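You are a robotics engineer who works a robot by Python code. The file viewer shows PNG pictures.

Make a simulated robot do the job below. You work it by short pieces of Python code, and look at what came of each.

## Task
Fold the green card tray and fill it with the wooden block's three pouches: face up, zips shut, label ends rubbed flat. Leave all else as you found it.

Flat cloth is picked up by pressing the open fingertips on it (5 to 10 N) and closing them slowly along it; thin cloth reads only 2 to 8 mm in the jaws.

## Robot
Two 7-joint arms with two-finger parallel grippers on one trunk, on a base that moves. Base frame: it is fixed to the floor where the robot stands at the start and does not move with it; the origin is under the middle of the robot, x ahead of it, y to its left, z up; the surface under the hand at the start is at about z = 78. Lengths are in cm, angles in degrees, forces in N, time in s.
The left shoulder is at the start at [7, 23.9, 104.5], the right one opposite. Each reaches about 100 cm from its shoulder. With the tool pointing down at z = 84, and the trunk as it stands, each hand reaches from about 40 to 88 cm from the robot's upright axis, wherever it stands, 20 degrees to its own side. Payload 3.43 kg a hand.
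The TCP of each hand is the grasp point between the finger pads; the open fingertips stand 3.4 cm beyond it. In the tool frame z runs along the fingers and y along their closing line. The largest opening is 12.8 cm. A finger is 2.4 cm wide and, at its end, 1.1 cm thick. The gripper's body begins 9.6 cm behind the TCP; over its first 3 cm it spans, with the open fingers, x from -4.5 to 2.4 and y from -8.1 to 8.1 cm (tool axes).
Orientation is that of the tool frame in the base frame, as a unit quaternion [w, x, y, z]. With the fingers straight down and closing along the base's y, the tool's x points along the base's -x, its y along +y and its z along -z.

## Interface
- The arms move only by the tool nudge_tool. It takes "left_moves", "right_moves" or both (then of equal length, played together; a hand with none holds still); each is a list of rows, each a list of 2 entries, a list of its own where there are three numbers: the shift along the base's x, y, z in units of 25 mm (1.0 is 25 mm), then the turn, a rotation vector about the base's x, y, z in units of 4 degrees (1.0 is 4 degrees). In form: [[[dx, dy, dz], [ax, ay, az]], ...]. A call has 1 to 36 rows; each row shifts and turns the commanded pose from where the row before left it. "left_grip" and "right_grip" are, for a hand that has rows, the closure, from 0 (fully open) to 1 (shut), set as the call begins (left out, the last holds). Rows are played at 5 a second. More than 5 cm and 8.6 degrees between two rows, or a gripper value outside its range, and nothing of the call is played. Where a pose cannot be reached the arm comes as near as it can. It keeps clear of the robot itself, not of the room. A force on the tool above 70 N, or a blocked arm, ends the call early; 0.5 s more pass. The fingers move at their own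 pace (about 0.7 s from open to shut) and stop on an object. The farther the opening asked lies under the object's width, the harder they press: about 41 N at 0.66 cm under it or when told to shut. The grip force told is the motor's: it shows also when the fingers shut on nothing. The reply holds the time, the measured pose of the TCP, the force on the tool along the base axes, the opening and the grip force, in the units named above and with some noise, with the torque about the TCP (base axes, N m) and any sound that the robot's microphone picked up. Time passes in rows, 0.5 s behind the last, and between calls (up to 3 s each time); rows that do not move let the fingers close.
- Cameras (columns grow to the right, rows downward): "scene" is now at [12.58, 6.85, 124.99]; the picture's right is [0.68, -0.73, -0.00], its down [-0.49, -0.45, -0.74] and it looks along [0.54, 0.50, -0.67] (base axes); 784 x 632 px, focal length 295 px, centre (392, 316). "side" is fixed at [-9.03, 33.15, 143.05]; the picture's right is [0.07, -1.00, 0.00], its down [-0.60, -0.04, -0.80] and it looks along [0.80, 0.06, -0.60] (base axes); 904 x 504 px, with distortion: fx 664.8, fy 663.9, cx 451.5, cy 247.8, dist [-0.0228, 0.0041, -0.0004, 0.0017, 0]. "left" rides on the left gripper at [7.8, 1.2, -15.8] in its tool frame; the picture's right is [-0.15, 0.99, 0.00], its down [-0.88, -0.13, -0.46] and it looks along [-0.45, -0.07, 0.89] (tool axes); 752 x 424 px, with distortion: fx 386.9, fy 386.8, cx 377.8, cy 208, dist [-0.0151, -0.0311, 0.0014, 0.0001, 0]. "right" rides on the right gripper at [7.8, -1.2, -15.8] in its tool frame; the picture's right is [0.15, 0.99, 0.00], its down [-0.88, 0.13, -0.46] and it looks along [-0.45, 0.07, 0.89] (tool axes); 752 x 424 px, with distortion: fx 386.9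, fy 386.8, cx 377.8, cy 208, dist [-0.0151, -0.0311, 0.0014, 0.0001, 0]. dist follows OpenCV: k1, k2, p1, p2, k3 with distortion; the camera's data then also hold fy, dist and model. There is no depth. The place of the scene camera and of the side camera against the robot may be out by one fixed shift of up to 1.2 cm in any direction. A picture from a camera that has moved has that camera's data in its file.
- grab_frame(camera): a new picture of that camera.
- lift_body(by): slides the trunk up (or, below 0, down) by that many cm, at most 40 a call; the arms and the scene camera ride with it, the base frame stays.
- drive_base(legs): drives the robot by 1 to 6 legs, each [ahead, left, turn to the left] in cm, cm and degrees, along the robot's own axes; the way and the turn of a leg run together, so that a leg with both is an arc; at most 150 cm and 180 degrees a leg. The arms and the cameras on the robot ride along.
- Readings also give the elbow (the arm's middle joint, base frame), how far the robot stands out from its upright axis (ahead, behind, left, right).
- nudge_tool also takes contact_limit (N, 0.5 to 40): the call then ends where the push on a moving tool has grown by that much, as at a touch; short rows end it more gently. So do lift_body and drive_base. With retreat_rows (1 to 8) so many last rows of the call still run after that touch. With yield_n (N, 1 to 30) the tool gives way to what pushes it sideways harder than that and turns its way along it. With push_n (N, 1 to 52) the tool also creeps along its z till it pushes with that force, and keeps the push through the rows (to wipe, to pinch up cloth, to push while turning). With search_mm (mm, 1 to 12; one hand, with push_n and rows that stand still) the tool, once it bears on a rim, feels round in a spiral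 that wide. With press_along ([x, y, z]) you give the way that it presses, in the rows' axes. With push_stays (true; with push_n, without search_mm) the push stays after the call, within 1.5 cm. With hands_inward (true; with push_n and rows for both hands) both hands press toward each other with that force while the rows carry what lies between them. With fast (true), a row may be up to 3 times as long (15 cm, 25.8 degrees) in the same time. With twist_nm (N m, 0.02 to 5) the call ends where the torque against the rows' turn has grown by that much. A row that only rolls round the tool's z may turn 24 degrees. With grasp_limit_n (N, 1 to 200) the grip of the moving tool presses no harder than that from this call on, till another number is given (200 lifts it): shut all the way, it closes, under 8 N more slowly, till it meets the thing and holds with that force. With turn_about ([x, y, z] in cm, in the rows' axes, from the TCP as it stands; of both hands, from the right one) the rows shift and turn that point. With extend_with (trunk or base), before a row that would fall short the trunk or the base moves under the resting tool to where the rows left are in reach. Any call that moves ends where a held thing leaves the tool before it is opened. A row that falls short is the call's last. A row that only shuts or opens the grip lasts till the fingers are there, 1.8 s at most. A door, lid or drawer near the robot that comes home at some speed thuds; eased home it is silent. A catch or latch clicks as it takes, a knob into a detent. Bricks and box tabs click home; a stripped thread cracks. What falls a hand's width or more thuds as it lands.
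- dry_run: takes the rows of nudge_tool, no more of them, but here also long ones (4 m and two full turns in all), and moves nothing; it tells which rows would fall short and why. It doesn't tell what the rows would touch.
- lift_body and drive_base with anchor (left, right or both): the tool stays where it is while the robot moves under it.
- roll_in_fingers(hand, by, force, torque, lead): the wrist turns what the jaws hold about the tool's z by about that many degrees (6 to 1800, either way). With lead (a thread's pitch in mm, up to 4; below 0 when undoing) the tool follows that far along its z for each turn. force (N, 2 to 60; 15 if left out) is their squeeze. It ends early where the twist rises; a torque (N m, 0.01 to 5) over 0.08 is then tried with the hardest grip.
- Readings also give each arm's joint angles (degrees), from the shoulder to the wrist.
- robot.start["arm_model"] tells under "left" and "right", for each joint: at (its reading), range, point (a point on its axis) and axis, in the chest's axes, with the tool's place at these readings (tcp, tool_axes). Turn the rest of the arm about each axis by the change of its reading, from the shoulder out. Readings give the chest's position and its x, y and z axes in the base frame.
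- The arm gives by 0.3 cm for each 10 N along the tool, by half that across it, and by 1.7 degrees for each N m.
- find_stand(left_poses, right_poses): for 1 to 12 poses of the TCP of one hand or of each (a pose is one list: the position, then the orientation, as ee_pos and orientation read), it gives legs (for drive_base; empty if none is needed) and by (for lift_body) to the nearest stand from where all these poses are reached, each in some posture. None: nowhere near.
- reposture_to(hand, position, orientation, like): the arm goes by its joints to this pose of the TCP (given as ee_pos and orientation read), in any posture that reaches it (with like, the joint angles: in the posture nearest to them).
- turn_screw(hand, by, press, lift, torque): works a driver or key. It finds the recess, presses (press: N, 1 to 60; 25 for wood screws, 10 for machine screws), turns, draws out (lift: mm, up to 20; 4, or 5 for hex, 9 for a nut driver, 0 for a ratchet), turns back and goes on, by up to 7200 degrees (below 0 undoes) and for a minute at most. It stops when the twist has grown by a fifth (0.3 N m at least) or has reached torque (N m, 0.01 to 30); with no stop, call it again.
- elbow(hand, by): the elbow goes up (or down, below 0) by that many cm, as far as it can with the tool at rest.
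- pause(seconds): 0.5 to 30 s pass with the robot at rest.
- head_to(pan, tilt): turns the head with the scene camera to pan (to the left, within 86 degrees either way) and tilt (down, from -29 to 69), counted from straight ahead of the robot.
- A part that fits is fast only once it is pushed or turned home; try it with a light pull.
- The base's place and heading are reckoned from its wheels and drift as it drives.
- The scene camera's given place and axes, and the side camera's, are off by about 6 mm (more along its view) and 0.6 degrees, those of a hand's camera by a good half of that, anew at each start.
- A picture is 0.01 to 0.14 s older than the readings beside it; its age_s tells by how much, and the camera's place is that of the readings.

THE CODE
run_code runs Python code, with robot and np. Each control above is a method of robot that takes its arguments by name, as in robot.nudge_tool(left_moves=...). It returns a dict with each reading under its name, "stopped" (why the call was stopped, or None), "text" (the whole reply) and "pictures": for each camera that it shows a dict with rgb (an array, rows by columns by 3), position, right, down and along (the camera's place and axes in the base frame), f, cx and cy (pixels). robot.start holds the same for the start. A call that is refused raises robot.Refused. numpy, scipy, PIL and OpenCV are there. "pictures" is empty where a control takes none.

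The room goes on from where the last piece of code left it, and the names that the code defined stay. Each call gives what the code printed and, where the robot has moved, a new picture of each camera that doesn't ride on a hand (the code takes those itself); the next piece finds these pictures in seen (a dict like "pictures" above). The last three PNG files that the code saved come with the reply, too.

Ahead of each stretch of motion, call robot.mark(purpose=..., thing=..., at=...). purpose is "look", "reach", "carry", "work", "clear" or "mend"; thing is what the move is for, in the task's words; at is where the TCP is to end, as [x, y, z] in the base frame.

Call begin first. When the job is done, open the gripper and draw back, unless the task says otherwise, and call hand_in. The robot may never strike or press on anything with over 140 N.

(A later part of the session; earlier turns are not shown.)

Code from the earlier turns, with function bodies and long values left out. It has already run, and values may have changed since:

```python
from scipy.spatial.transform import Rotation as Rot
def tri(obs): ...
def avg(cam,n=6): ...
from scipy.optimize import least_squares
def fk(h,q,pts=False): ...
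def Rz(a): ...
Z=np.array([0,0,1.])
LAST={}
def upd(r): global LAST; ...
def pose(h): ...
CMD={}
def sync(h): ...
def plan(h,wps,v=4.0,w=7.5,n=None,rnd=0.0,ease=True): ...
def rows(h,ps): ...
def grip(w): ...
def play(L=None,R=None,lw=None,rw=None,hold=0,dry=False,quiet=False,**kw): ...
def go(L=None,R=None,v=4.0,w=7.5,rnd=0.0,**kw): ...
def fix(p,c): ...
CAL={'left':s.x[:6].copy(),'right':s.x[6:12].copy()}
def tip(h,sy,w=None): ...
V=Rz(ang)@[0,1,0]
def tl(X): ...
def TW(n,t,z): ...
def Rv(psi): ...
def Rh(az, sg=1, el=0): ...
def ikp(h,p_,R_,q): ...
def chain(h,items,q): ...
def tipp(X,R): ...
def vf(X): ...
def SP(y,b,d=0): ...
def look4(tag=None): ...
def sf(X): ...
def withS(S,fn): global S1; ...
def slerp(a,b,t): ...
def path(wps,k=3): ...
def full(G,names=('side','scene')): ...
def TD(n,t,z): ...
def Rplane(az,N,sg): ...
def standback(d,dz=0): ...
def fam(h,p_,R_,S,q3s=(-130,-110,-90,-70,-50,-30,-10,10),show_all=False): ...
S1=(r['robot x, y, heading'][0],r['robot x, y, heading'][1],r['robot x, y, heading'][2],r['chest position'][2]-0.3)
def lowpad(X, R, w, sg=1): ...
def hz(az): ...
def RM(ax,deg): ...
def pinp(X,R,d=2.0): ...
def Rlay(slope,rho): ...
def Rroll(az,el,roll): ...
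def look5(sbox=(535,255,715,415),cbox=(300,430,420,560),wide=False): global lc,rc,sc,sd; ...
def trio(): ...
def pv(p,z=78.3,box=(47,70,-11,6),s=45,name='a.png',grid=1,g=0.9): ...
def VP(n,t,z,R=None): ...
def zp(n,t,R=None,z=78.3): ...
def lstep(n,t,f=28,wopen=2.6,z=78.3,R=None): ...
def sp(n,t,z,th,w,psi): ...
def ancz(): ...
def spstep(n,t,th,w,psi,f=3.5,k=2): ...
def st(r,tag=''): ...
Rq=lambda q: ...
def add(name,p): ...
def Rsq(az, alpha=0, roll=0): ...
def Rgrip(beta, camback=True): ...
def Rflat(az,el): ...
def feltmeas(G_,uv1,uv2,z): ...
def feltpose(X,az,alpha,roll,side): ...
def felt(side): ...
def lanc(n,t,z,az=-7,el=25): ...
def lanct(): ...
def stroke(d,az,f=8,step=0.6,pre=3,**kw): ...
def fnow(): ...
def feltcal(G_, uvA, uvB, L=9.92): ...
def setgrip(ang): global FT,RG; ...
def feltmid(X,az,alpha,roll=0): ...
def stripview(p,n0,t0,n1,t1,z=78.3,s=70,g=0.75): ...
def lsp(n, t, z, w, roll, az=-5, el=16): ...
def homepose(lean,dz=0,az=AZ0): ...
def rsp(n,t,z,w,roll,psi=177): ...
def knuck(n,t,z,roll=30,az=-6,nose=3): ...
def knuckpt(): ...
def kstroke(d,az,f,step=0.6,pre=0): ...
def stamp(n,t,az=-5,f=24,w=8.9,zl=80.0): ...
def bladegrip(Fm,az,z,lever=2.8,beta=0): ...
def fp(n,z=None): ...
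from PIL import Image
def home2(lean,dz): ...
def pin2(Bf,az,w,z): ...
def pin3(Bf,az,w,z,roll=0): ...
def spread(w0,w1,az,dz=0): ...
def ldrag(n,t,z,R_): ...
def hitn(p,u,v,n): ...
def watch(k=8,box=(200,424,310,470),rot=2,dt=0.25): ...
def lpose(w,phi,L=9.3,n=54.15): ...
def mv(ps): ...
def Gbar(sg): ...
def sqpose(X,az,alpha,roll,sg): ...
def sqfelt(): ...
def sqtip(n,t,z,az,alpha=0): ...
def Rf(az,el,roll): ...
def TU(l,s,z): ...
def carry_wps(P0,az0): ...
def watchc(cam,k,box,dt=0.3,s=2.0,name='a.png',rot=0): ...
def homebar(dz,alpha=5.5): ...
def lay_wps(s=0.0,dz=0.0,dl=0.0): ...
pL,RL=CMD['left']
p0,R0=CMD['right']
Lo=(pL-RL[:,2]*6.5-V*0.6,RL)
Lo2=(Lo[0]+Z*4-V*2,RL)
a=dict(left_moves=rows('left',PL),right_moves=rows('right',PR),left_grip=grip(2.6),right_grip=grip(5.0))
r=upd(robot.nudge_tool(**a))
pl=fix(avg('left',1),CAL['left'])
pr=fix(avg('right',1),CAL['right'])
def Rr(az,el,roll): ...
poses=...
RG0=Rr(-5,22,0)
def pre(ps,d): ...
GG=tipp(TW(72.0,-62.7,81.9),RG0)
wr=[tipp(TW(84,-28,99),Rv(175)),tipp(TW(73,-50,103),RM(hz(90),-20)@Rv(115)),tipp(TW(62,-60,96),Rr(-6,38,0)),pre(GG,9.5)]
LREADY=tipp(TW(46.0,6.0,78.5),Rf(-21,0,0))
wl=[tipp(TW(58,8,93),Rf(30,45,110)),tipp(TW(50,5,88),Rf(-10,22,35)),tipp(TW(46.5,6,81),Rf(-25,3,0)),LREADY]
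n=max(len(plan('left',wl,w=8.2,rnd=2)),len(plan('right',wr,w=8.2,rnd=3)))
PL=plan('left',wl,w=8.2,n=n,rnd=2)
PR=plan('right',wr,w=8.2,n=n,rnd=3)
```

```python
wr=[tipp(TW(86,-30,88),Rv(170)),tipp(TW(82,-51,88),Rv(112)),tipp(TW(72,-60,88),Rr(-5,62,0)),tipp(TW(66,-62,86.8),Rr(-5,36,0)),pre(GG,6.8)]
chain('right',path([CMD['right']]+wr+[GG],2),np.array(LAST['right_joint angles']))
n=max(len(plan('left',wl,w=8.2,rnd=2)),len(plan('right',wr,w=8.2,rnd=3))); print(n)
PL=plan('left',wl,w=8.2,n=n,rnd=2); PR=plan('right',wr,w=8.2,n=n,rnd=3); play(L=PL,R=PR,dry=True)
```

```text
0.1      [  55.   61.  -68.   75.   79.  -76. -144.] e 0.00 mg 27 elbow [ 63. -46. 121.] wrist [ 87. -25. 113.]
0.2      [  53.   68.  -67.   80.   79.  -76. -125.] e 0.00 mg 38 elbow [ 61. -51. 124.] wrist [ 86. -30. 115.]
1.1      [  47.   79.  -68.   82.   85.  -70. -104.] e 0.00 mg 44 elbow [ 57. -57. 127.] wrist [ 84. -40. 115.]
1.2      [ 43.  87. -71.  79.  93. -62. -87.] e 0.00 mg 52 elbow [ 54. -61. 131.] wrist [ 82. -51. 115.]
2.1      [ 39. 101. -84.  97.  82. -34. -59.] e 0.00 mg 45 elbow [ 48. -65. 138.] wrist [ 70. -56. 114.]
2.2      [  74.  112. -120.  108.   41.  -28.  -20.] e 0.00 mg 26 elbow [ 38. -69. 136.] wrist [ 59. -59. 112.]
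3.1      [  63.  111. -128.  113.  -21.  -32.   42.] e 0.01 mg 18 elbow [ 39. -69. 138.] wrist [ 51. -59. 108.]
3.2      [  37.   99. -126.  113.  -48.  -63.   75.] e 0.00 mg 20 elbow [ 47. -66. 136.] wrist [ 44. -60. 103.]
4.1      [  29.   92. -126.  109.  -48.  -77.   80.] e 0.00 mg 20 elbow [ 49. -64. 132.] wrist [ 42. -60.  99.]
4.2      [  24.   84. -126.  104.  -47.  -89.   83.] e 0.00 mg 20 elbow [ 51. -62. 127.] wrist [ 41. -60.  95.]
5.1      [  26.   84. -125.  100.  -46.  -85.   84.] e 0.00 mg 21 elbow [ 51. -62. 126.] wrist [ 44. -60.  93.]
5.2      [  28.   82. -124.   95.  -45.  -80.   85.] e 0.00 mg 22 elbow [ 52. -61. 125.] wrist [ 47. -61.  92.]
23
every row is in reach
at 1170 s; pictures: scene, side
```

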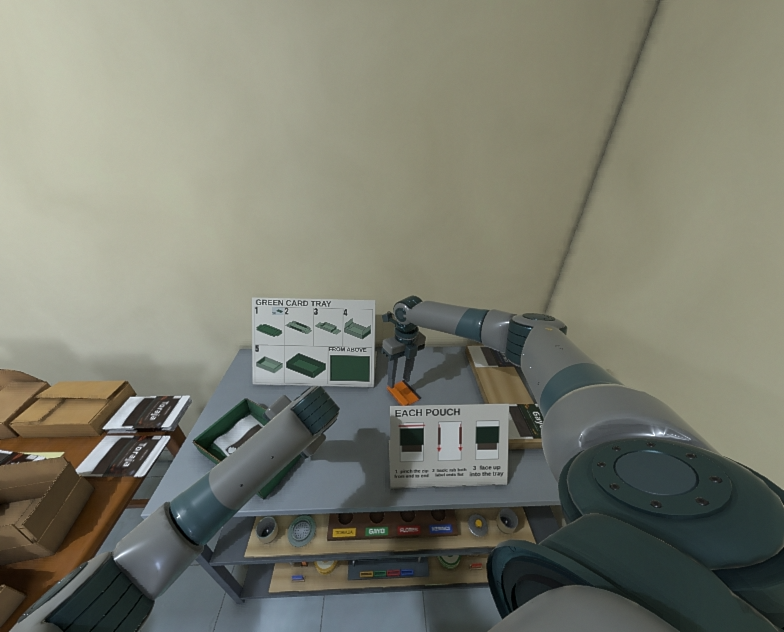

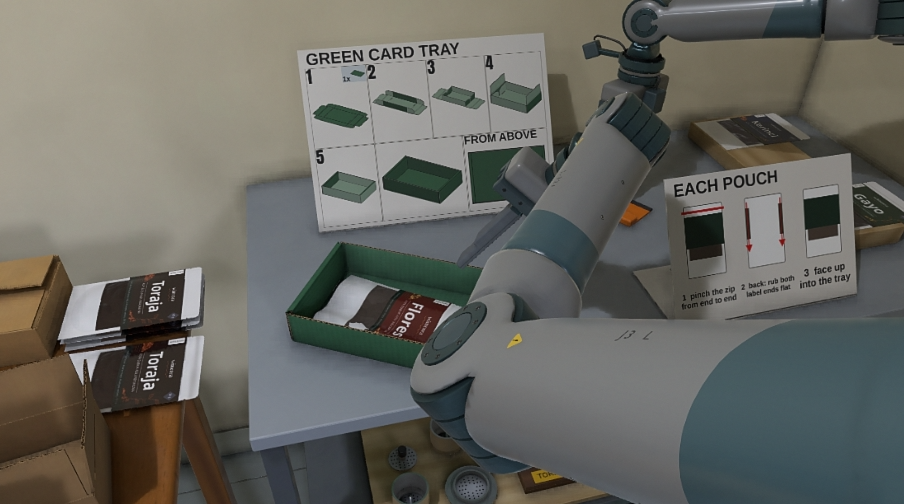

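```python
def elbows(h,ps,S,q3s=(-50,-70,-90,-110,-130),q0=None):
    x,y,hd,zc=S; B=Rz(hd); pl_=B.T@(np.array(ps[0])-[x,y,zc]); Rl=B.T@ps[1]; out=[]
    for q3 in q3s:
        best=None
        for q00 in ([40,80,90,60,-60,0],[10,80,90,-50,-60,80]):
            def f(v):
                T,Rt=fk(h,np.r_[v[:2],q3,v[2:]]); return np.r_[T-pl_,30*Rot.from_matrix(Rt@Rl.T).as_rotvec()]
            s=least_squares(f,q00,max_nfev=50)
            if np.linalg.norm(s.fun)<0.05: best=np.r_[s.x[:2],q3,s.x[2:]]; break
        out.append(None if best is None else int(round(tl(B@fk(h,best,True)[2][3]+[x,y,zc])[1])))
    return out
wr2=[tipp(TW(86,-30,88),Rv(170)),tipp(TW(83,-45,87.5),RM(hz(150),-15)@Rv(135)),tipp(TW(77,-53,87),Rr(25,50,0)),tipp(TW(69,-59,86.8),Rr(10,30,0)),pre(GG,6.8)]
for dz in (0,9):
    S=(S1[0],S1[1],S1[2],S1[3]+dz)
    for W_ in (wr,wr2):
        print(dz,[elbows('right',(p,R_),S) for _,p,R_ in path(W_[1:]+[GG],2)])
```

```text
0 [[-61, -64, -65, -66, -67], [-51, -61, -65, -68, -70], [-55, -60, -64, -66, -69], [-60, -62, -63, -64, -66], [-63, -63, -64, -64, -64], [-65, -64, -64, -63, -62], [-65, -64, -63, -63, -62], [-65, -64, -63, -62, -61]]
0 [[-61, -63, -65, -66, -67], [-58, -62, -64, -66, -68], [-59, -62, -64, -65, -67], [-62, -63, -64, -64, -65], [-64, -64, -64, -64, -64], [-65, -64, -64, -63, -62], [-65, -64, -63, -63, -62], [-65, -64, -63, -62, -61]]
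9 [[-62, -63, -63, -63, -63], [-61, -63, -64, -65, -66], [-63, -63, -63, -64, -64], [-65, -64, -63, -63, -62], [-65, -64, -63, -62, -60], [-65, -64, -62, -60, -58], [-65, -63, -62, -60, -57], [-64, -62, -61, -59, -56]]
9 [[-62, -62, -62, -62, -62], [-63, -63, -63, -63, -63], [-64, -63, -63, -63, -62], [-65, -64, -63, -62, -61], [-65, -64, -63, -61, -60], [-65, -64, -62, -60, -58], [-65, -63, -62, -60, -57], [-64, -62, -61, -59, -56]]
at 1170 s; pictures: none, as the robot has not moved
```

```python
PRall=plan('right',wr2,w=8.2,rnd=3); print(len(PRall)); PL=plan('left',wl,w=8.3,rnd=2); print(len(PL))
play(R=PRall,dry=True)
k=[i for i,(p,R_) in enumerate(PRall) if tl(p+R_[:,2]*3.4)[1]<-52.5][0]+1; print(k)
n=max(k,len(PL)); PR=plan('right',wr2[:3],w=8.2,n=n,rnd=3); PL=plan('left',wl,w=8.3,n=n,rnd=2)
robot.mark(purpose='reach',thing='Gayo pouch',at=list(map(float,GG[0])))
r=play(L=PL,R=PR,rw=3.6,quiet=True); st(r); print(r['right_joint angles'],tl(r['right_elbow']),r['left_joint angles'],tl(tip('left',0)))
pr=fix(avg('right',2),CAL['right']); Image.fromarray((255*(pr['rgb']/255.)**0.7).astype(np.uint8)).resize((1128,636)).save('a.png'); pv(pr,z=81.9,box=(64,84,-70,-44),s=36,name='b.png',g=0.7); H1=pr
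```

```text
20
21
every row is in reach
15
 1175.1 L w 2.56 g 0.2 F [-0.19  0.38 -0.9 ] | R F [-0.76 -0.07 -0.3 ] T [-0.02 -0.02 -0.01] [ 78.34 -52.56  88.12] [ 75.83 -53.74  85.8 ] None
[62.0, 103.8, -119.6, 100.0, 117.1, 7.9, -116.1] [ 44.16 -66.61 136.29] [1.5, 24.8, -58.7, 88.2, 13.4, 21.8, 91.7] [45.88  6.19 78.61]
at 1175 s; pictures: scene, side, a.png, b.png
```

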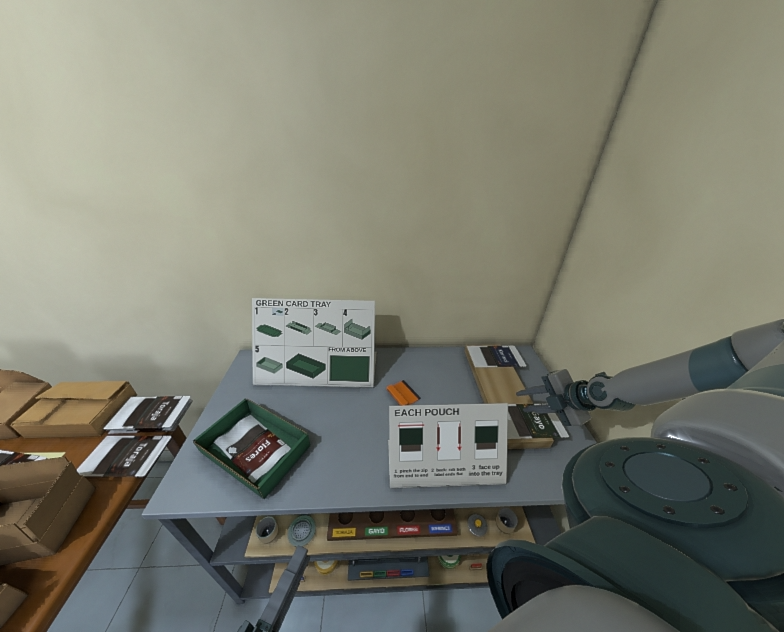

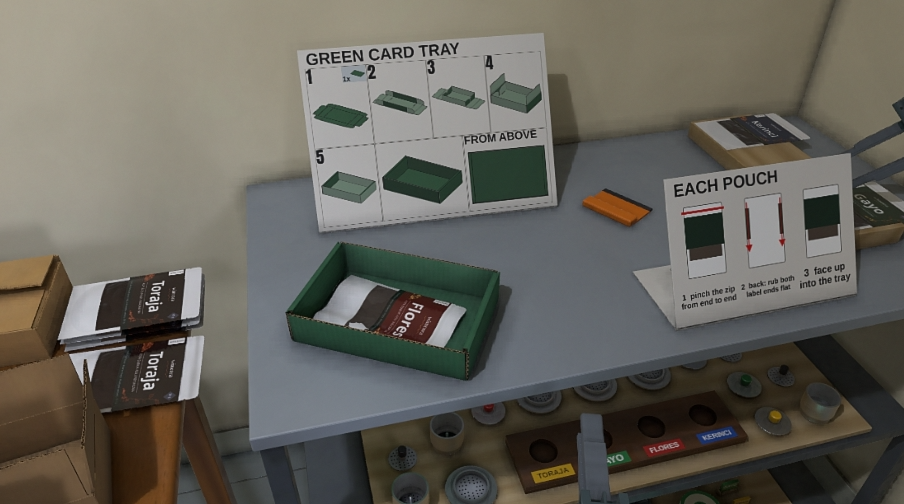

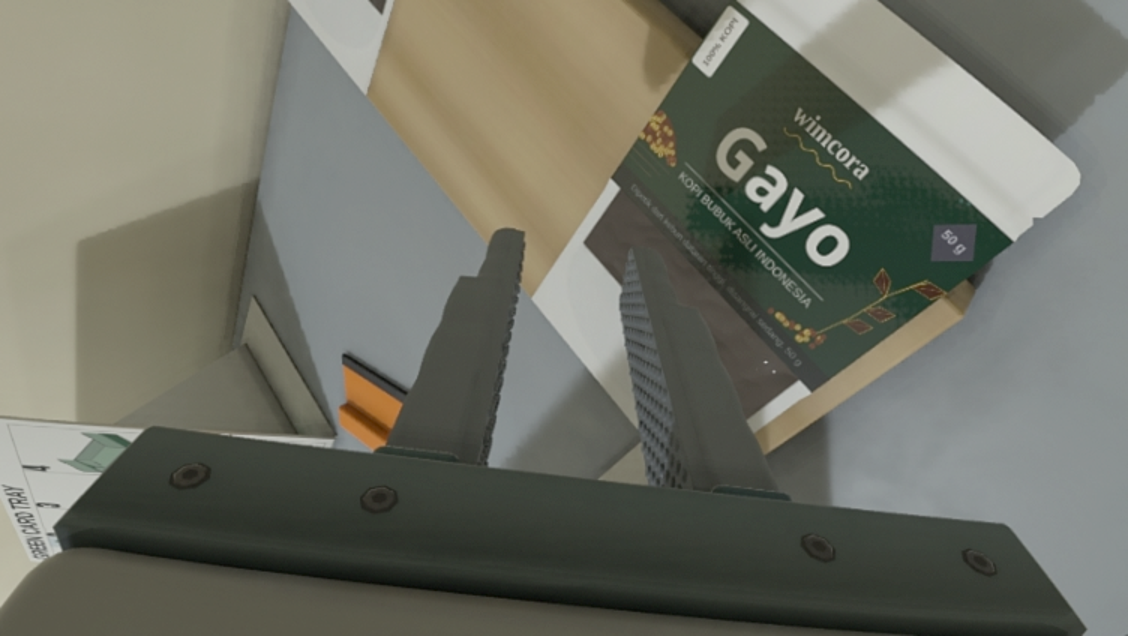

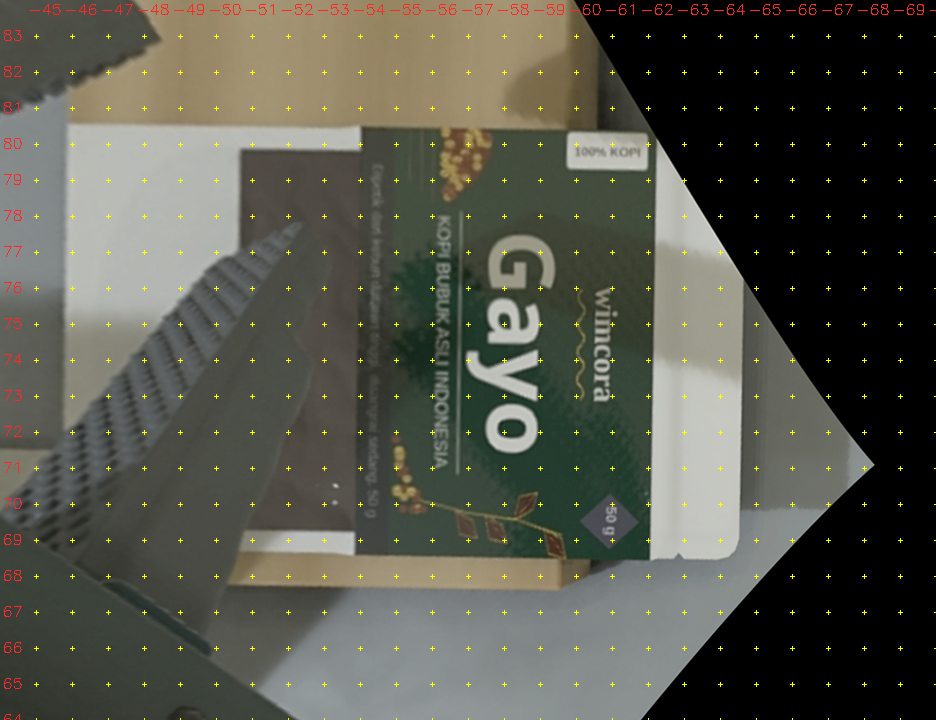

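```python
def chestS():
    x,y,hd=LAST['robot x, y, heading']; return (S1[0],S1[1],S1[2],LAST['chest position'][2]-0.2)
def fkw(h,q,S=None):
    x,y,hd,zc=S or chestS(); B=Rz(hd); T,Rt,pp=fk(h,np.array(q,float),True); return B@T+[x,y,zc],B@Rt,B@pp[3]+[x,y,zc]
q0=np.array(LAST['right_joint angles']); print(tl(fkw('right',q0)[0]),tl(pose('right')[0]))
T1=tipp(TW(71,-57.5,90.5),Rr(12,38,0))
q1,e,mg,el_,wr_=ikp('right',*T1,np.array([35,100,-110,105,-60,-25,65.])); print(q1.round(0),e,mg,el_.round(0))
for s in np.linspace(0,1,9):
    p,R_,el_=fkw('right',q0+(q1-q0)*s)
    print(round(s,2),'tips',tl(p+R_[:,2]*3.4).round(1),'low finger z %.1f'%min((p+R_[:,2]*3.4+R_[:,1]*sy*2.9+R_[:,0]*sx*1.2)[2] for sy in(-1,1) for sx in(-1,1)),'cam t %.1f'%tl(p+R_@[10.7,-1.2,-16])[1],'elbow',tl(el_).round(0))
```

```text
[ 74.86 -54.08  89.56] [ 75.11 -54.07  89.57]
[  38.  106. -116.  111.  -63.  -43.   74.] 0.00035227111132231695 29.671579149991985 [ 44. -67. 140.]
0.0 tips [ 76.8 -53.2  87. ] low finger z 85.1 cam t -67.7 elbow [ 44. -67. 136.]
0.12 tips [ 71.9 -52.9  84.5] low finger z 82.9 cam t -67.6 elbow [ 44. -67. 136.]
0.25 tips [ 67.4 -55.   82.4] low finger z 81.2 cam t -68.5 elbow [ 44. -67. 137.]
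0.38 tips [ 64.6 -58.6  81.2] low finger z 80.3 cam t -69.9 elbow [ 44. -67. 137.]
0.5 tips [ 63.9 -62.4  81.2] low finger z 80.3 cam t -71.2 elbow [ 44. -67. 138.]
0.62 tips [ 65.3 -65.1  82.5] low finger z 81.2 cam t -72.1 elbow [ 44. -67. 139.]
0.75 tips [ 67.8 -65.4  84.7] low finger z 83.0 cam t -72.4 elbow [ 44. -67. 139.]
0.88 tips [ 70.2 -62.8  87.6] low finger z 85.4 cam t -72.1 elbow [ 44. -67. 140.]
1.0 tips [ 71.  -57.5  90.6] low finger z 88.3 cam t -71.0 elbow [ 44. -67. 140.]
at 1175 s; pictures: none, as the robot has not moved
```

```python
p0,R0=pose('right')
for el_t,az_t in ((55,22),(52,24)):
    T1=tipp(TW(75.5,-53.5,89.5),Rr(az_t,el_t,0))
    q1,e,mg,el_,wr_=ikp('right',*T1,np.array([62,104,-120,100,-50,-5,52.])); print(q1.round(0),e,mg,el_.round(0))
    for s in np.linspace(0,1,5):
        p,R_,el_=fkw('right',q0+(q1-q0)*s)
        print(round(s,2),'tips',tl(p+R_[:,2]*3.4).round(1),'low finger z %.1f'%min((p+R_[:,2]*3.4+R_[:,1]*sy*2.9+R_[:,0]*sx*1.2)[2] for sy in(-1,1) for sx in(-1,1)),'cam t %.1f'%tl(p+R_@[10.7,-1.2,-16])[1],'elbow',tl(el_).round(0))
```

```text
[ 35. 106. -96. 105. -35.  -8.  44.] 0.002514269560079279 37.655107116316046 [ 45. -66. 141.]
0.0 tips [ 76.8 -53.2  87. ] low finger z 85.1 cam t -67.7 elbow [ 44. -67. 136.]
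0.25 tips [ 74.5 -51.9  86.9] low finger z 85.1 cam t -67.1 elbow [ 44. -67. 137.]
0.5 tips [ 73.  -52.8  86.8] low finger z 85.2 cam t -67.3 elbow [ 44. -67. 138.]
0.75 tips [ 73.5 -54.1  87.6] low finger z 86.1 cam t -67.7 elbow [ 45. -66. 140.]
1.0 tips [ 75.5 -53.5  89.6] low finger z 88.0 cam t -67.2 elbow [ 45. -66. 141.]
[  51.  107. -108.  105.  -45.   -7.   48.] 0.0011718220941142833 37.842177502561825 [ 43. -67. 139.]
0.0 tips [ 76.8 -53.2  87. ] low finger z 85.1 cam t -67.7 elbow [ 44. -67. 136.]
0.25 tips [ 74.7 -51.6  86.9] low finger z 85.1 cam t -67.1 elbow [ 44. -67. 137.]
0.5 tips [ 73.2 -52.4  86.7] low finger z 85.1 cam t -67.3 elbow [ 43. -67. 137.]
0.75 tips [ 73.8 -53.8  87.5] low finger z 85.9 cam t -67.8 elbow [ 43. -67. 138.]
1.0 tips [ 75.5 -53.5  89.6] low finger z 87.8 cam t -67.7 elbow [ 43. -67. 139.]
at 1175 s; pictures: none, as the robot has not moved
```

```python
T1=tipp(TW(75.5,-53.5,89.5),Rr(22,54,0))
q1,e,mg,el_,wr_=ikp('right',*T1,np.array([45,106,-104,104,-45,-8,50.])); print(q1.round(0))
qq=Rot.from_matrix(T1[1]).as_quat(); quat=[qq[3],qq[0],qq[1],qq[2]]
r=upd(robot.reposture_to(hand='right',position=list(map(float,T1[0])),orientation=list(map(float,quat)),like=list(map(float,q1))))
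sync('right'); print(r['stopped'],r['right_joint angles'],tl(r['right_elbow']),tl(tip('right',0)))
GG=tipp(TW(72.3,-62.9,81.9),RG0)
wr3=[tipp(TW(69,-59,87.5),Rr(8,32,0)),pre(GG,7.0)]
PR=plan('right',wr3,rnd=2); play(R=PR,dry=True)
if r['right_joint angles'][5]<0:
    r=play(R=PR,quiet=True); st(r); print(r['right_joint angles'],tl(r['right_elbow']))
    pr=fix(avg('right',2),CAL['right']); H2=pr; Image.fromarray(np.rot90((255*(pr['rgb']/255.)**0.7).astype(np.uint8),-1)).resize((636,1128)).save('a.png')
```

```text
[ 37. 106. -98. 105. -39.  -9.  48.]
None [40.5, 106.4, -100.4, 105.6, -36.3, -8.4, 44.1] [ 44.63 -66.15 140.46] [ 75.57 -53.37  89.49]
every row is in reach
 1181.7 L w 2.56 g 0.0 F [ 0.01 -0.63 -0.5 ] | R F [-1.49 -0.05 -0.6 ] T [-0.01 -0.04 -0.02] [ 66.38 -62.37  86.29] [ 65.05 -62.27  82.94] None
[33.5, 82.5, -137.8, 103.1, -46.2, -92.0, 85.7] [ 51.74 -61.38 126.37]
at 1182 s; pictures: scene, side, a.png
```

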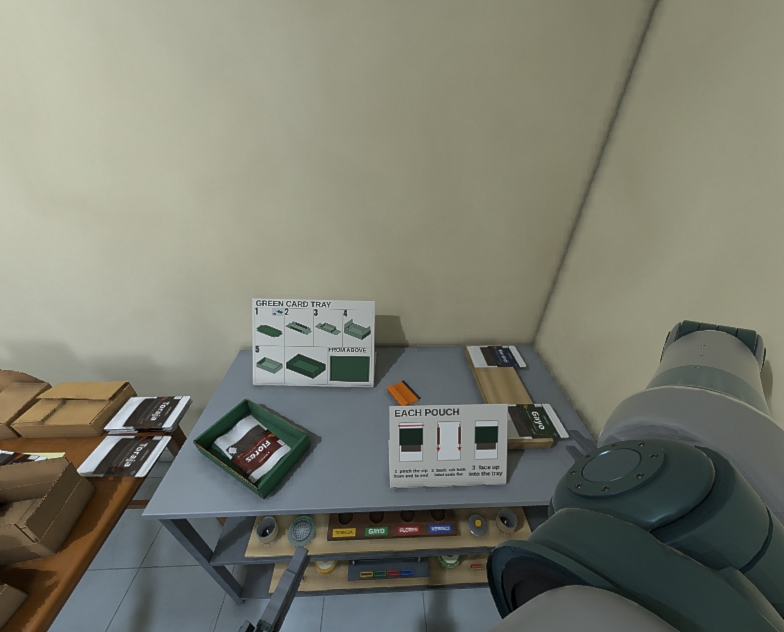

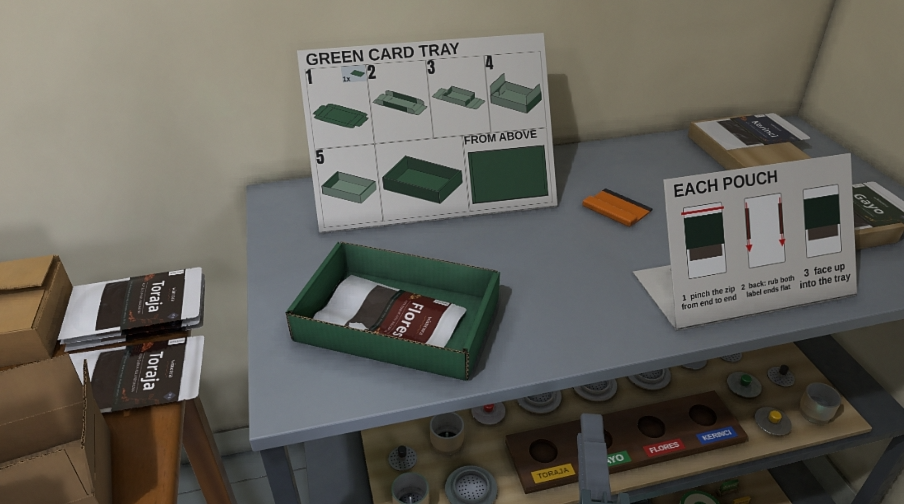

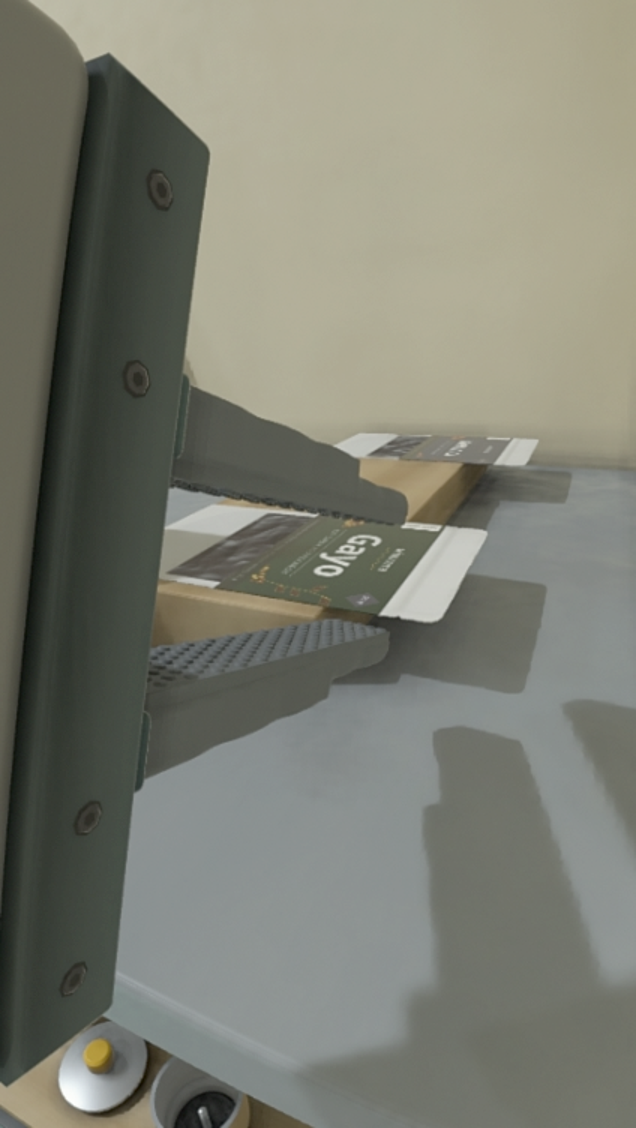

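```python
X,e=tri([(H1,675.3,160.7),(H2,409.3,169)]); print(tl(X),e)
pv(H2,z=X[2],box=(64,84,-70,-50),s=40,name='b.png',g=0.7)
```

```text
[ 68.43 -62.05  81.52] [0.05, 0.05]
at 1182 s; pictures: b.png
```

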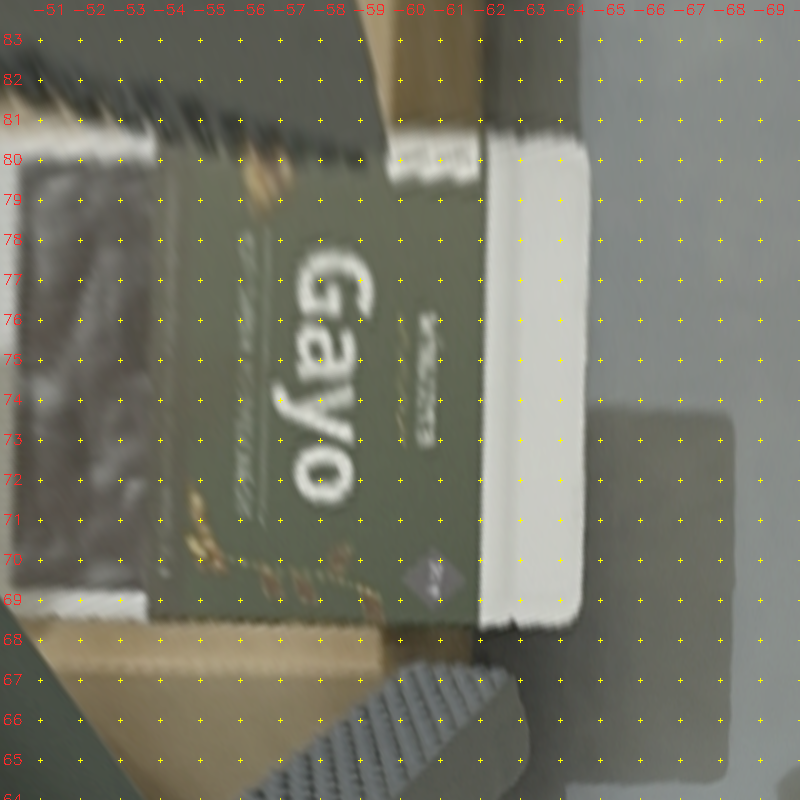

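```python
GG=tipp(TW(72.45,-63.45,81.5),RG0)
wr=[tipp(TW(67.2,-63.0,81.6),RG0),tipp(TW(72.45,-63.45,81.35),RG0)]
robot.mark(purpose='reach',thing='Gayo pouch',at=list(map(float,GG[0])))
r=play(R=plan('right',wr,v=1.6,rnd=1.0),rw=2.8,quiet=True); st(r); print(tl(tip('right',0)))
pr=fix(avg('right',1),CAL['right']); Image.fromarray(np.rot90((255*(pr['rgb'][20:300,250:520]/255.)**0.7).astype(np.uint8),-1)).resize((840,810)).save('a.png')
r=play(R=[GG]*3,rw=0,grasp_limit_n=6,quiet=True); st(r); print(r['right_gripper_width'],r['right_grip_force'])
pr=fix(avg('right',1),CAL['right']); Image.fromarray(np.rot90((255*(pr['rgb'][20:300,250:520]/255.)**0.7).astype(np.uint8),-1)).resize((840,810)).save('b.png')
```

```text
1183.5 L w 2.56 g 0.1 F [-0.28 -0.86 -0.5 ] | R F [-0.02 -1.36  0.9 ] T [-0.04 -0.01  0.01] [ 72.9  -63.51  82.62] [ 71.87 -63.42  80.  ] None
[ 72.39 -63.46  81.31]
 1185.0 L w 2.56 g 0.0 F [-0.32 -0.   -0.1 ] | R F [ 0.03  0.41 -0.2 ] T [ 0.01 -0.01 -0.04] [ 72.56 -63.52  82.01] [ 72.25 -63.5   81.22] None
0.85 0.0
at 1185 s; pictures: scene, side, a.png, b.png
```

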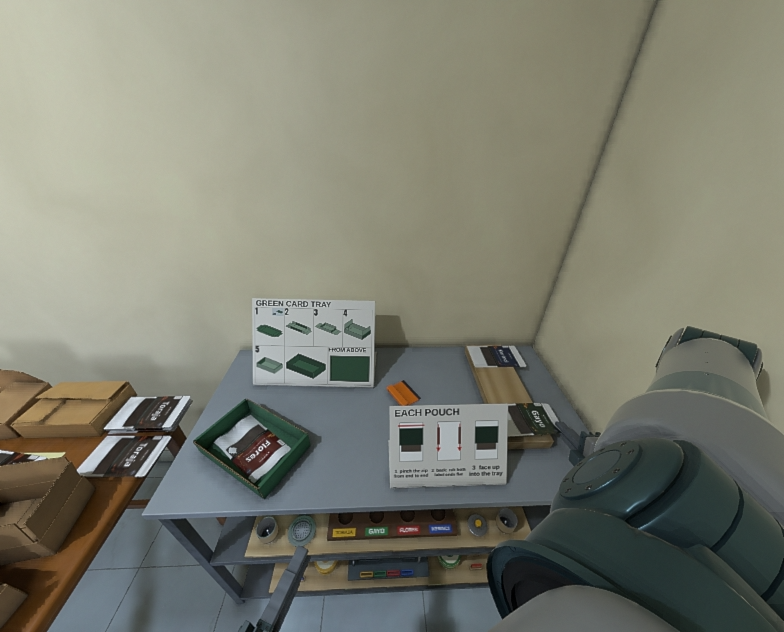

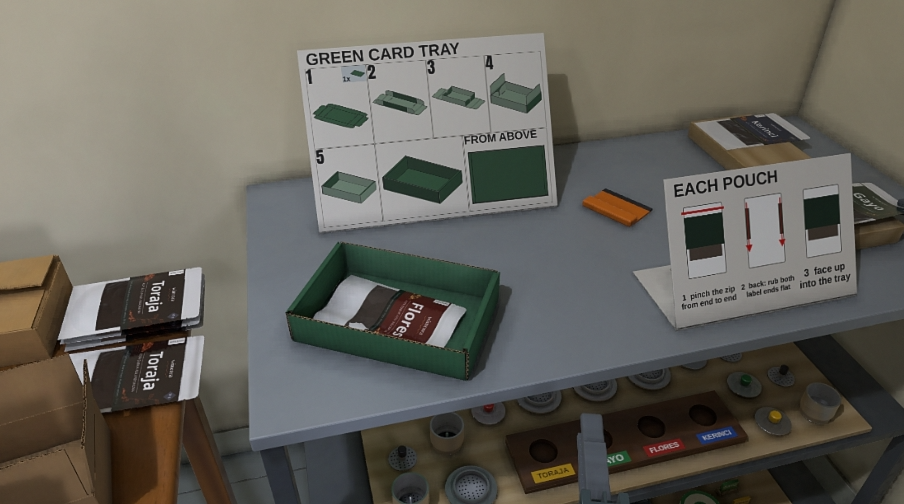

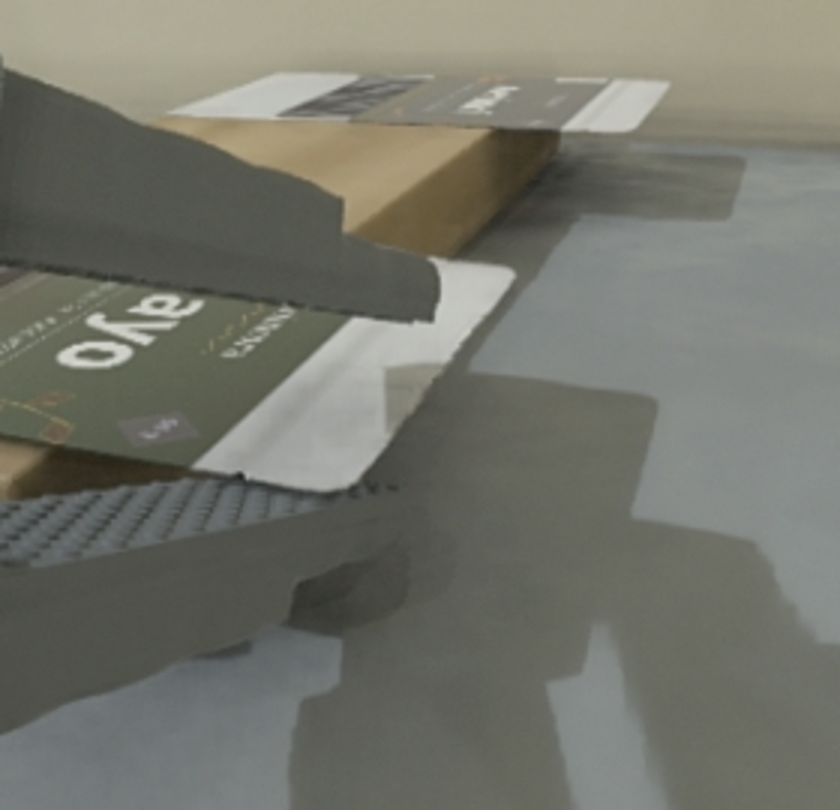

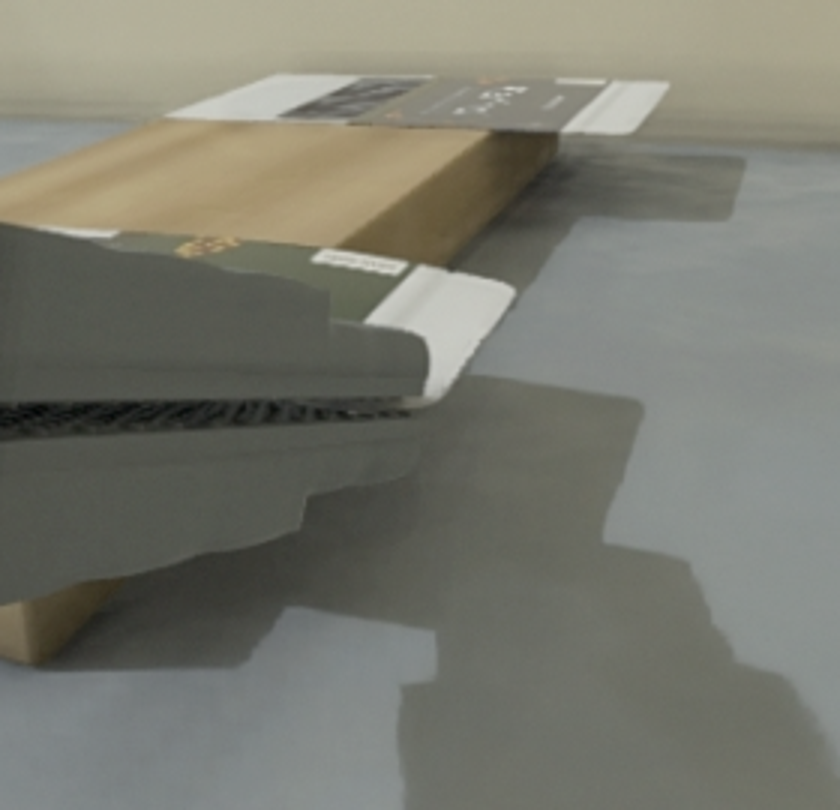

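```python
import inspect
r=play(R=[CMD['right']],hold=1,quiet=True)
print(r['right_gripper_width'],r['right_grip_force'],tl(r['right_contact_force']))
import PIL.Image as I
for c in ('scene','right','side'):
    p=robot.grab_frame(camera=c)['pictures'][c]; I.fromarray(p['rgb']).save(c+'.png')
```

```text
0.19 3.7 [-0.41  0.03 -0.6 ]
at 1186 s; pictures: scene, side, scene.png, right.png, side.png
```

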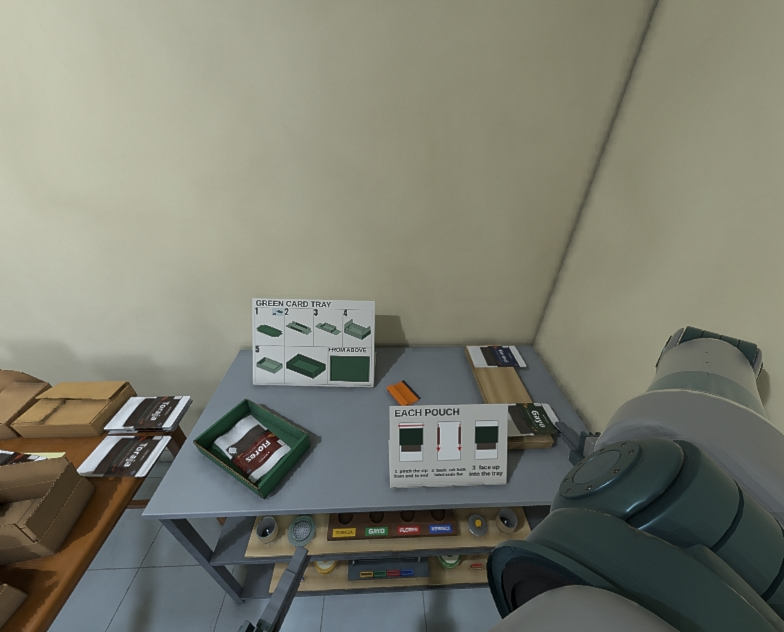

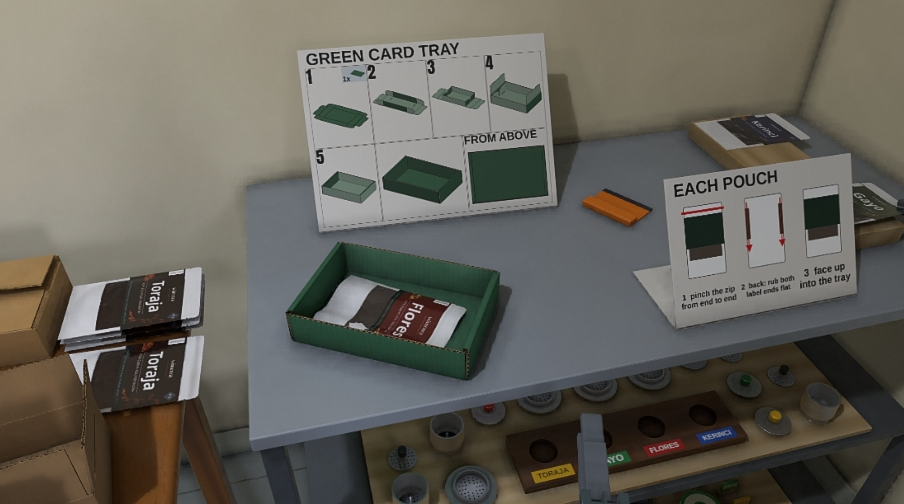

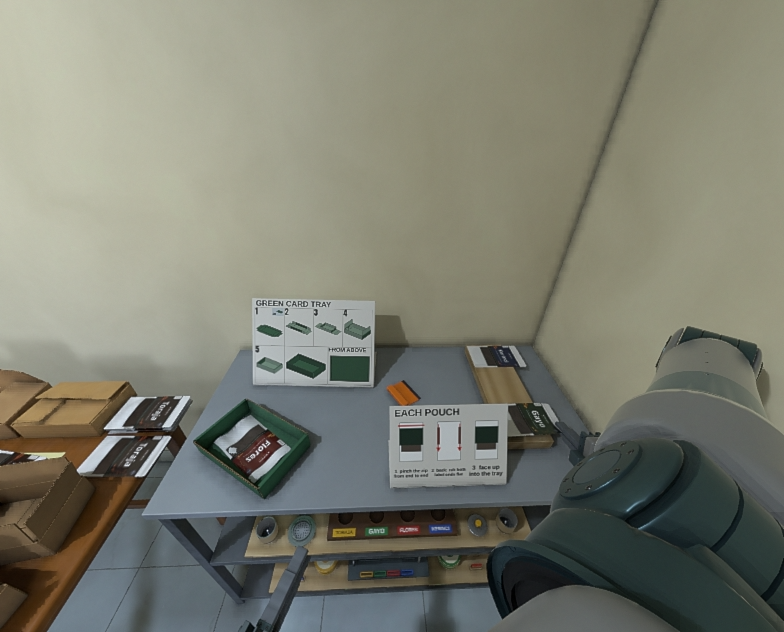

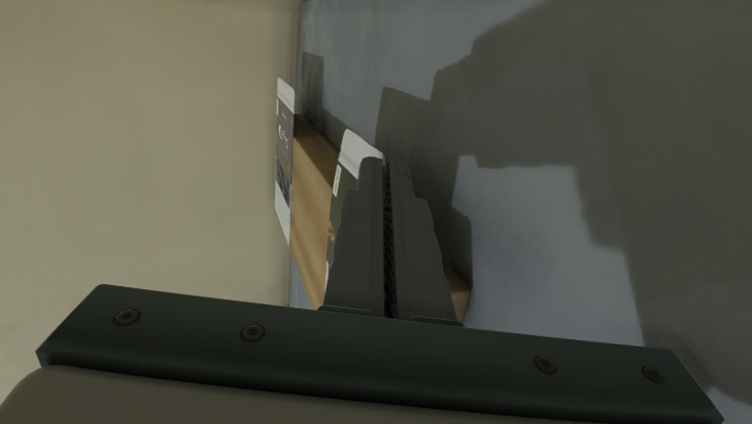

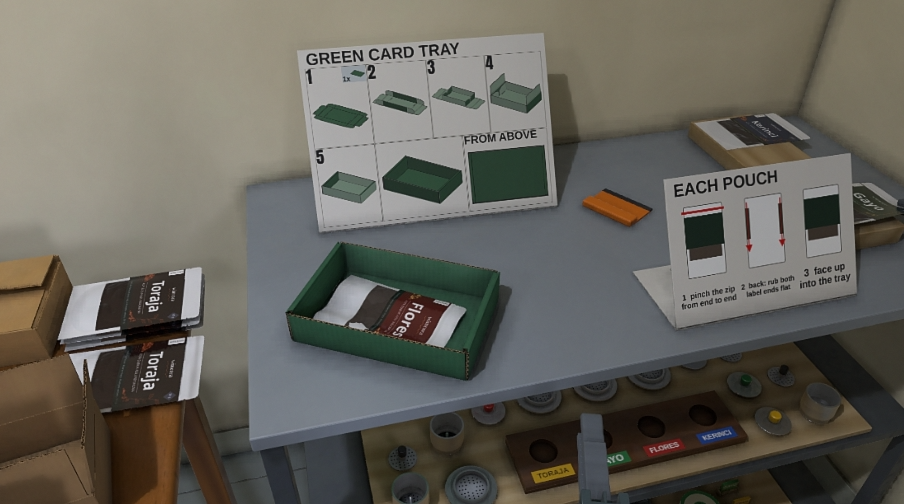

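```python
print(LAST['right_joints'] if 'right_joints' in LAST else [k for k in LAST.keys()])
cw=[CMD['right'],tipp(TW(71,-62,88),Rr(-3,22,5)),tipp(TW(66,-58,96),Rr(5,18,50)),tipp(TW(55,-51,99),Rr(22,12,85)),tipp(TW(49,-38,99),Rr(45,8,90)),tipp(TW(50,-20,99),Rr(68,4,92)),tipp(TW(56,-7,98),Rr(80,0,105)),tipp(TW(57,-4,92),Rr(82,0,130)),tipp(TW(54,-3.5,84),Rr(84,0,165)),tipp(TW(50.9,-3.5,78.6),Rr(85,0,180))]
```

```text
['stopped', 'text', 'clock', 'left_ee_pos', 'left_orientation', 'left_contact_force', 'left_mean force', 'left_torque', 'left_gripper_width', 'left_grip_force', 'left_joint angles', 'left_elbow', 'right_ee_pos', 'right_orientation', 'right_contact_force', 'right_mean force', 'right_torque', 'right_gripper_width', 'right_grip_force', 'right_joint angles', 'right_elbow', "right joints allow a turn about the tool's z of", 'trunk travel left (down, up)', 'robot x, y, heading', 'stands out', 'chest position', 'chest axes', 'head pan, tilt', 'stops so far', 'pictures']
at 1186 s; pictures: none, as the robot has not moved
```

```python
q0=np.array(LAST['right_joint angles']); print(q0, tl(LAST['right_elbow']), LAST['chest position'], S1)
q=chain('right',path(cw,2),q0)
ps=plan('right',cw[1:],v=4.0,w=7.5,rnd=0.3); print(len(ps))
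play(R=ps[:36],dry=True)
```

```text
[  22.5   81.4 -118.8   91.8  -45.8  -79.5   86.9] [ 51.41 -61.23 125.12] [10.23, -9.72, 134.26] (9.93, -9.59, 52.6, 133.83999999999997)
0.1      [  24.   87. -118.   99.  -48.  -79.   81.] e 0.00 mg 28 elbow [ 51. -63. 128.] wrist [ 47. -61.  95.]
0.2      [  25.   92. -117.  105.  -50.  -78.   75.] e 0.00 mg 29 elbow [ 50. -64. 132.] wrist [ 46. -61.  98.]
1.1      [  23.   95. -117.  111.  -56.  -84.   50.] e 0.00 mg 29 elbow [ 49. -64. 134.] wrist [ 43. -60. 101.]
1.2      [  20.   99. -117.  117.  -63.  -87.   26.] e 0.00 mg 26 elbow [ 48. -65. 137.] wrist [ 40. -60. 104.]
2.1      [  20.   96. -127.  119.  -75.  -99.    5.] e 0.01 mg 15 elbow [ 48. -65. 135.] wrist [ 35. -60. 104.]
2.2      [  12.   93. -127.  121.  -86. -106.  -19.] e 0.02 mg 8 elbow [ 49. -65. 133.] wrist [ 31. -61. 105.]
3.1      [  11.   90. -126.  122.  -97. -104.  -30.] e 0.01 mg 10 elbow [ 49. -64. 131.] wrist [ 30. -59. 104.]
3.2      [   8.   89. -121.  124. -106.  -96.  -39.] e 0.00 mg 18 elbow [ 49. -64. 130.] wrist [ 30. -57. 103.]
4.1      [  14.   88. -115.  127. -109.  -80.  -41.] e 0.00 mg 16 elbow [ 50. -64. 129.] wrist [ 35. -51. 102.]
4.2      [  22.   86. -109.  129. -110.  -64.  -41.] e 0.01 mg 14 elbow [ 51. -62. 128.] wrist [ 40. -45. 101.]
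5.1      [  29.   81. -105.  126. -109.  -54.  -42.] e 0.00 mg 17 elbow [ 53. -60. 125.] wrist [ 46. -39.  99.]
5.2      [  36.   75. -101.  120. -111.  -46.  -40.] e 0.00 mg 23 elbow [ 55. -57. 122.] wrist [ 51. -34.  98.]
6.1      [  35.   71. -100.  115. -113.  -47.  -51.] e 0.00 mg 28 elbow [ 56. -55. 119.] wrist [ 52. -32.  95.]
6.2      [  34.   67.  -99.  109. -116.  -47.  -60.] e 0.00 mg 34 elbow [ 56. -53. 117.] wrist [ 53. -31.  92.]
7.1      [  30.   62.  -98.  103. -119.  -49.  -76.] e 0.00 mg 40 elbow [ 56. -52. 114.] wrist [ 52. -31.  88.]
7.2      [  26.   58.  -97.   97. -122.  -51.  -92.] e 0.00 mg 41 elbow [ 54. -51. 111.] wrist [ 51. -30.  84.]
8.1      [  23.   55.  -96.   93. -124.  -53.  -99.] e 0.00 mg 39 elbow [ 53. -50. 109.] wrist [ 50. -30.  81.]
8.2      [  21.   52.  -96.   88. -126.  -55. -106.] e 0.00 mg 37 elbow [ 52. -49. 107.] wrist [ 49. -30.  79.]
37
every row is in reach
at 1186 s; pictures: scene, side
```

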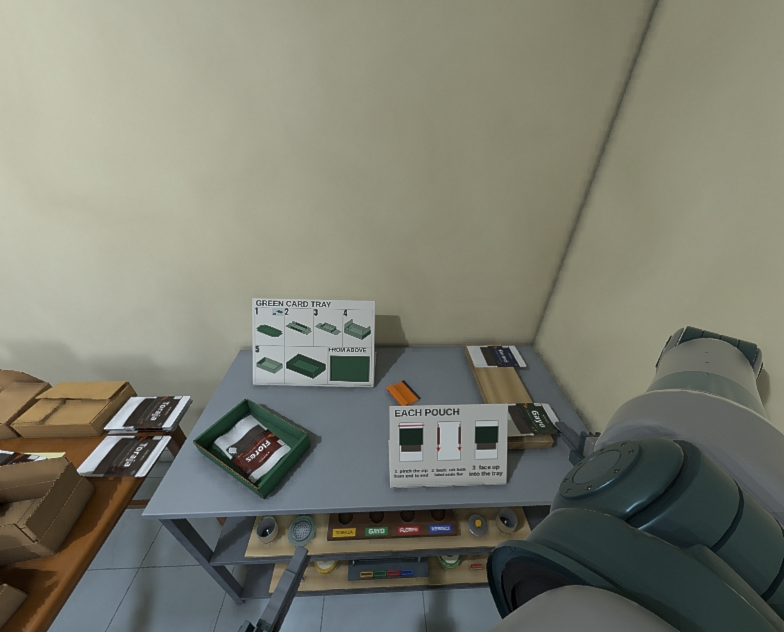

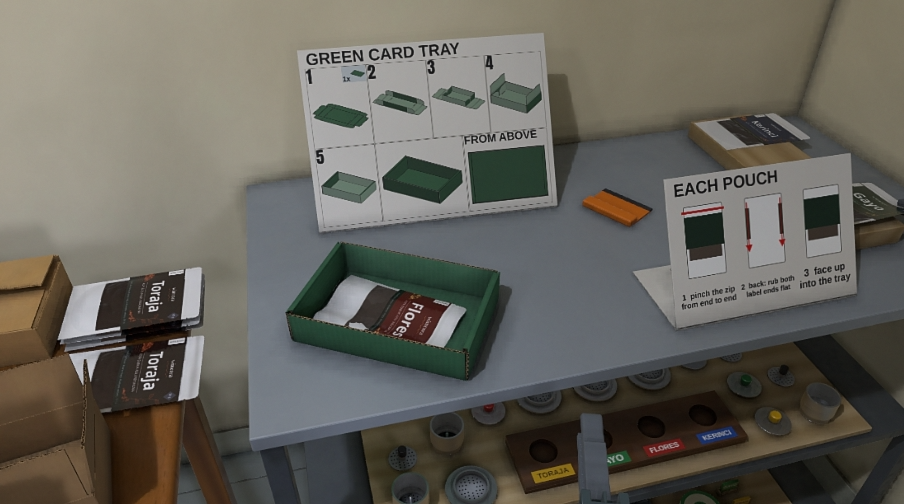

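```python
robot.mark(purpose='carry',thing='Gayo pouch',at=cw[-1][0].tolist())
r=go(R=cw[1:4],v=3.2,w=7.0,rnd=0.3,quiet=True)
print(r['stopped'],r['right_gripper_width'],r['right_grip_force'],tl(r['right_elbow']),r['right_joint angles'],tl(r['right_contact_force']))
p=robot.grab_frame(camera='right')['pictures']['right']; I.fromarray(p['rgb']).save('a.png')
```

```text
None 0.19 3.3 [ 49.13 -64.06 132.85] [8.4, 91.8, -125.3, 119.7, -86.7, -107.8, -18.4] [-0.32 -0.    0.  ]
at 1190 s; pictures: scene, side, a.png
```

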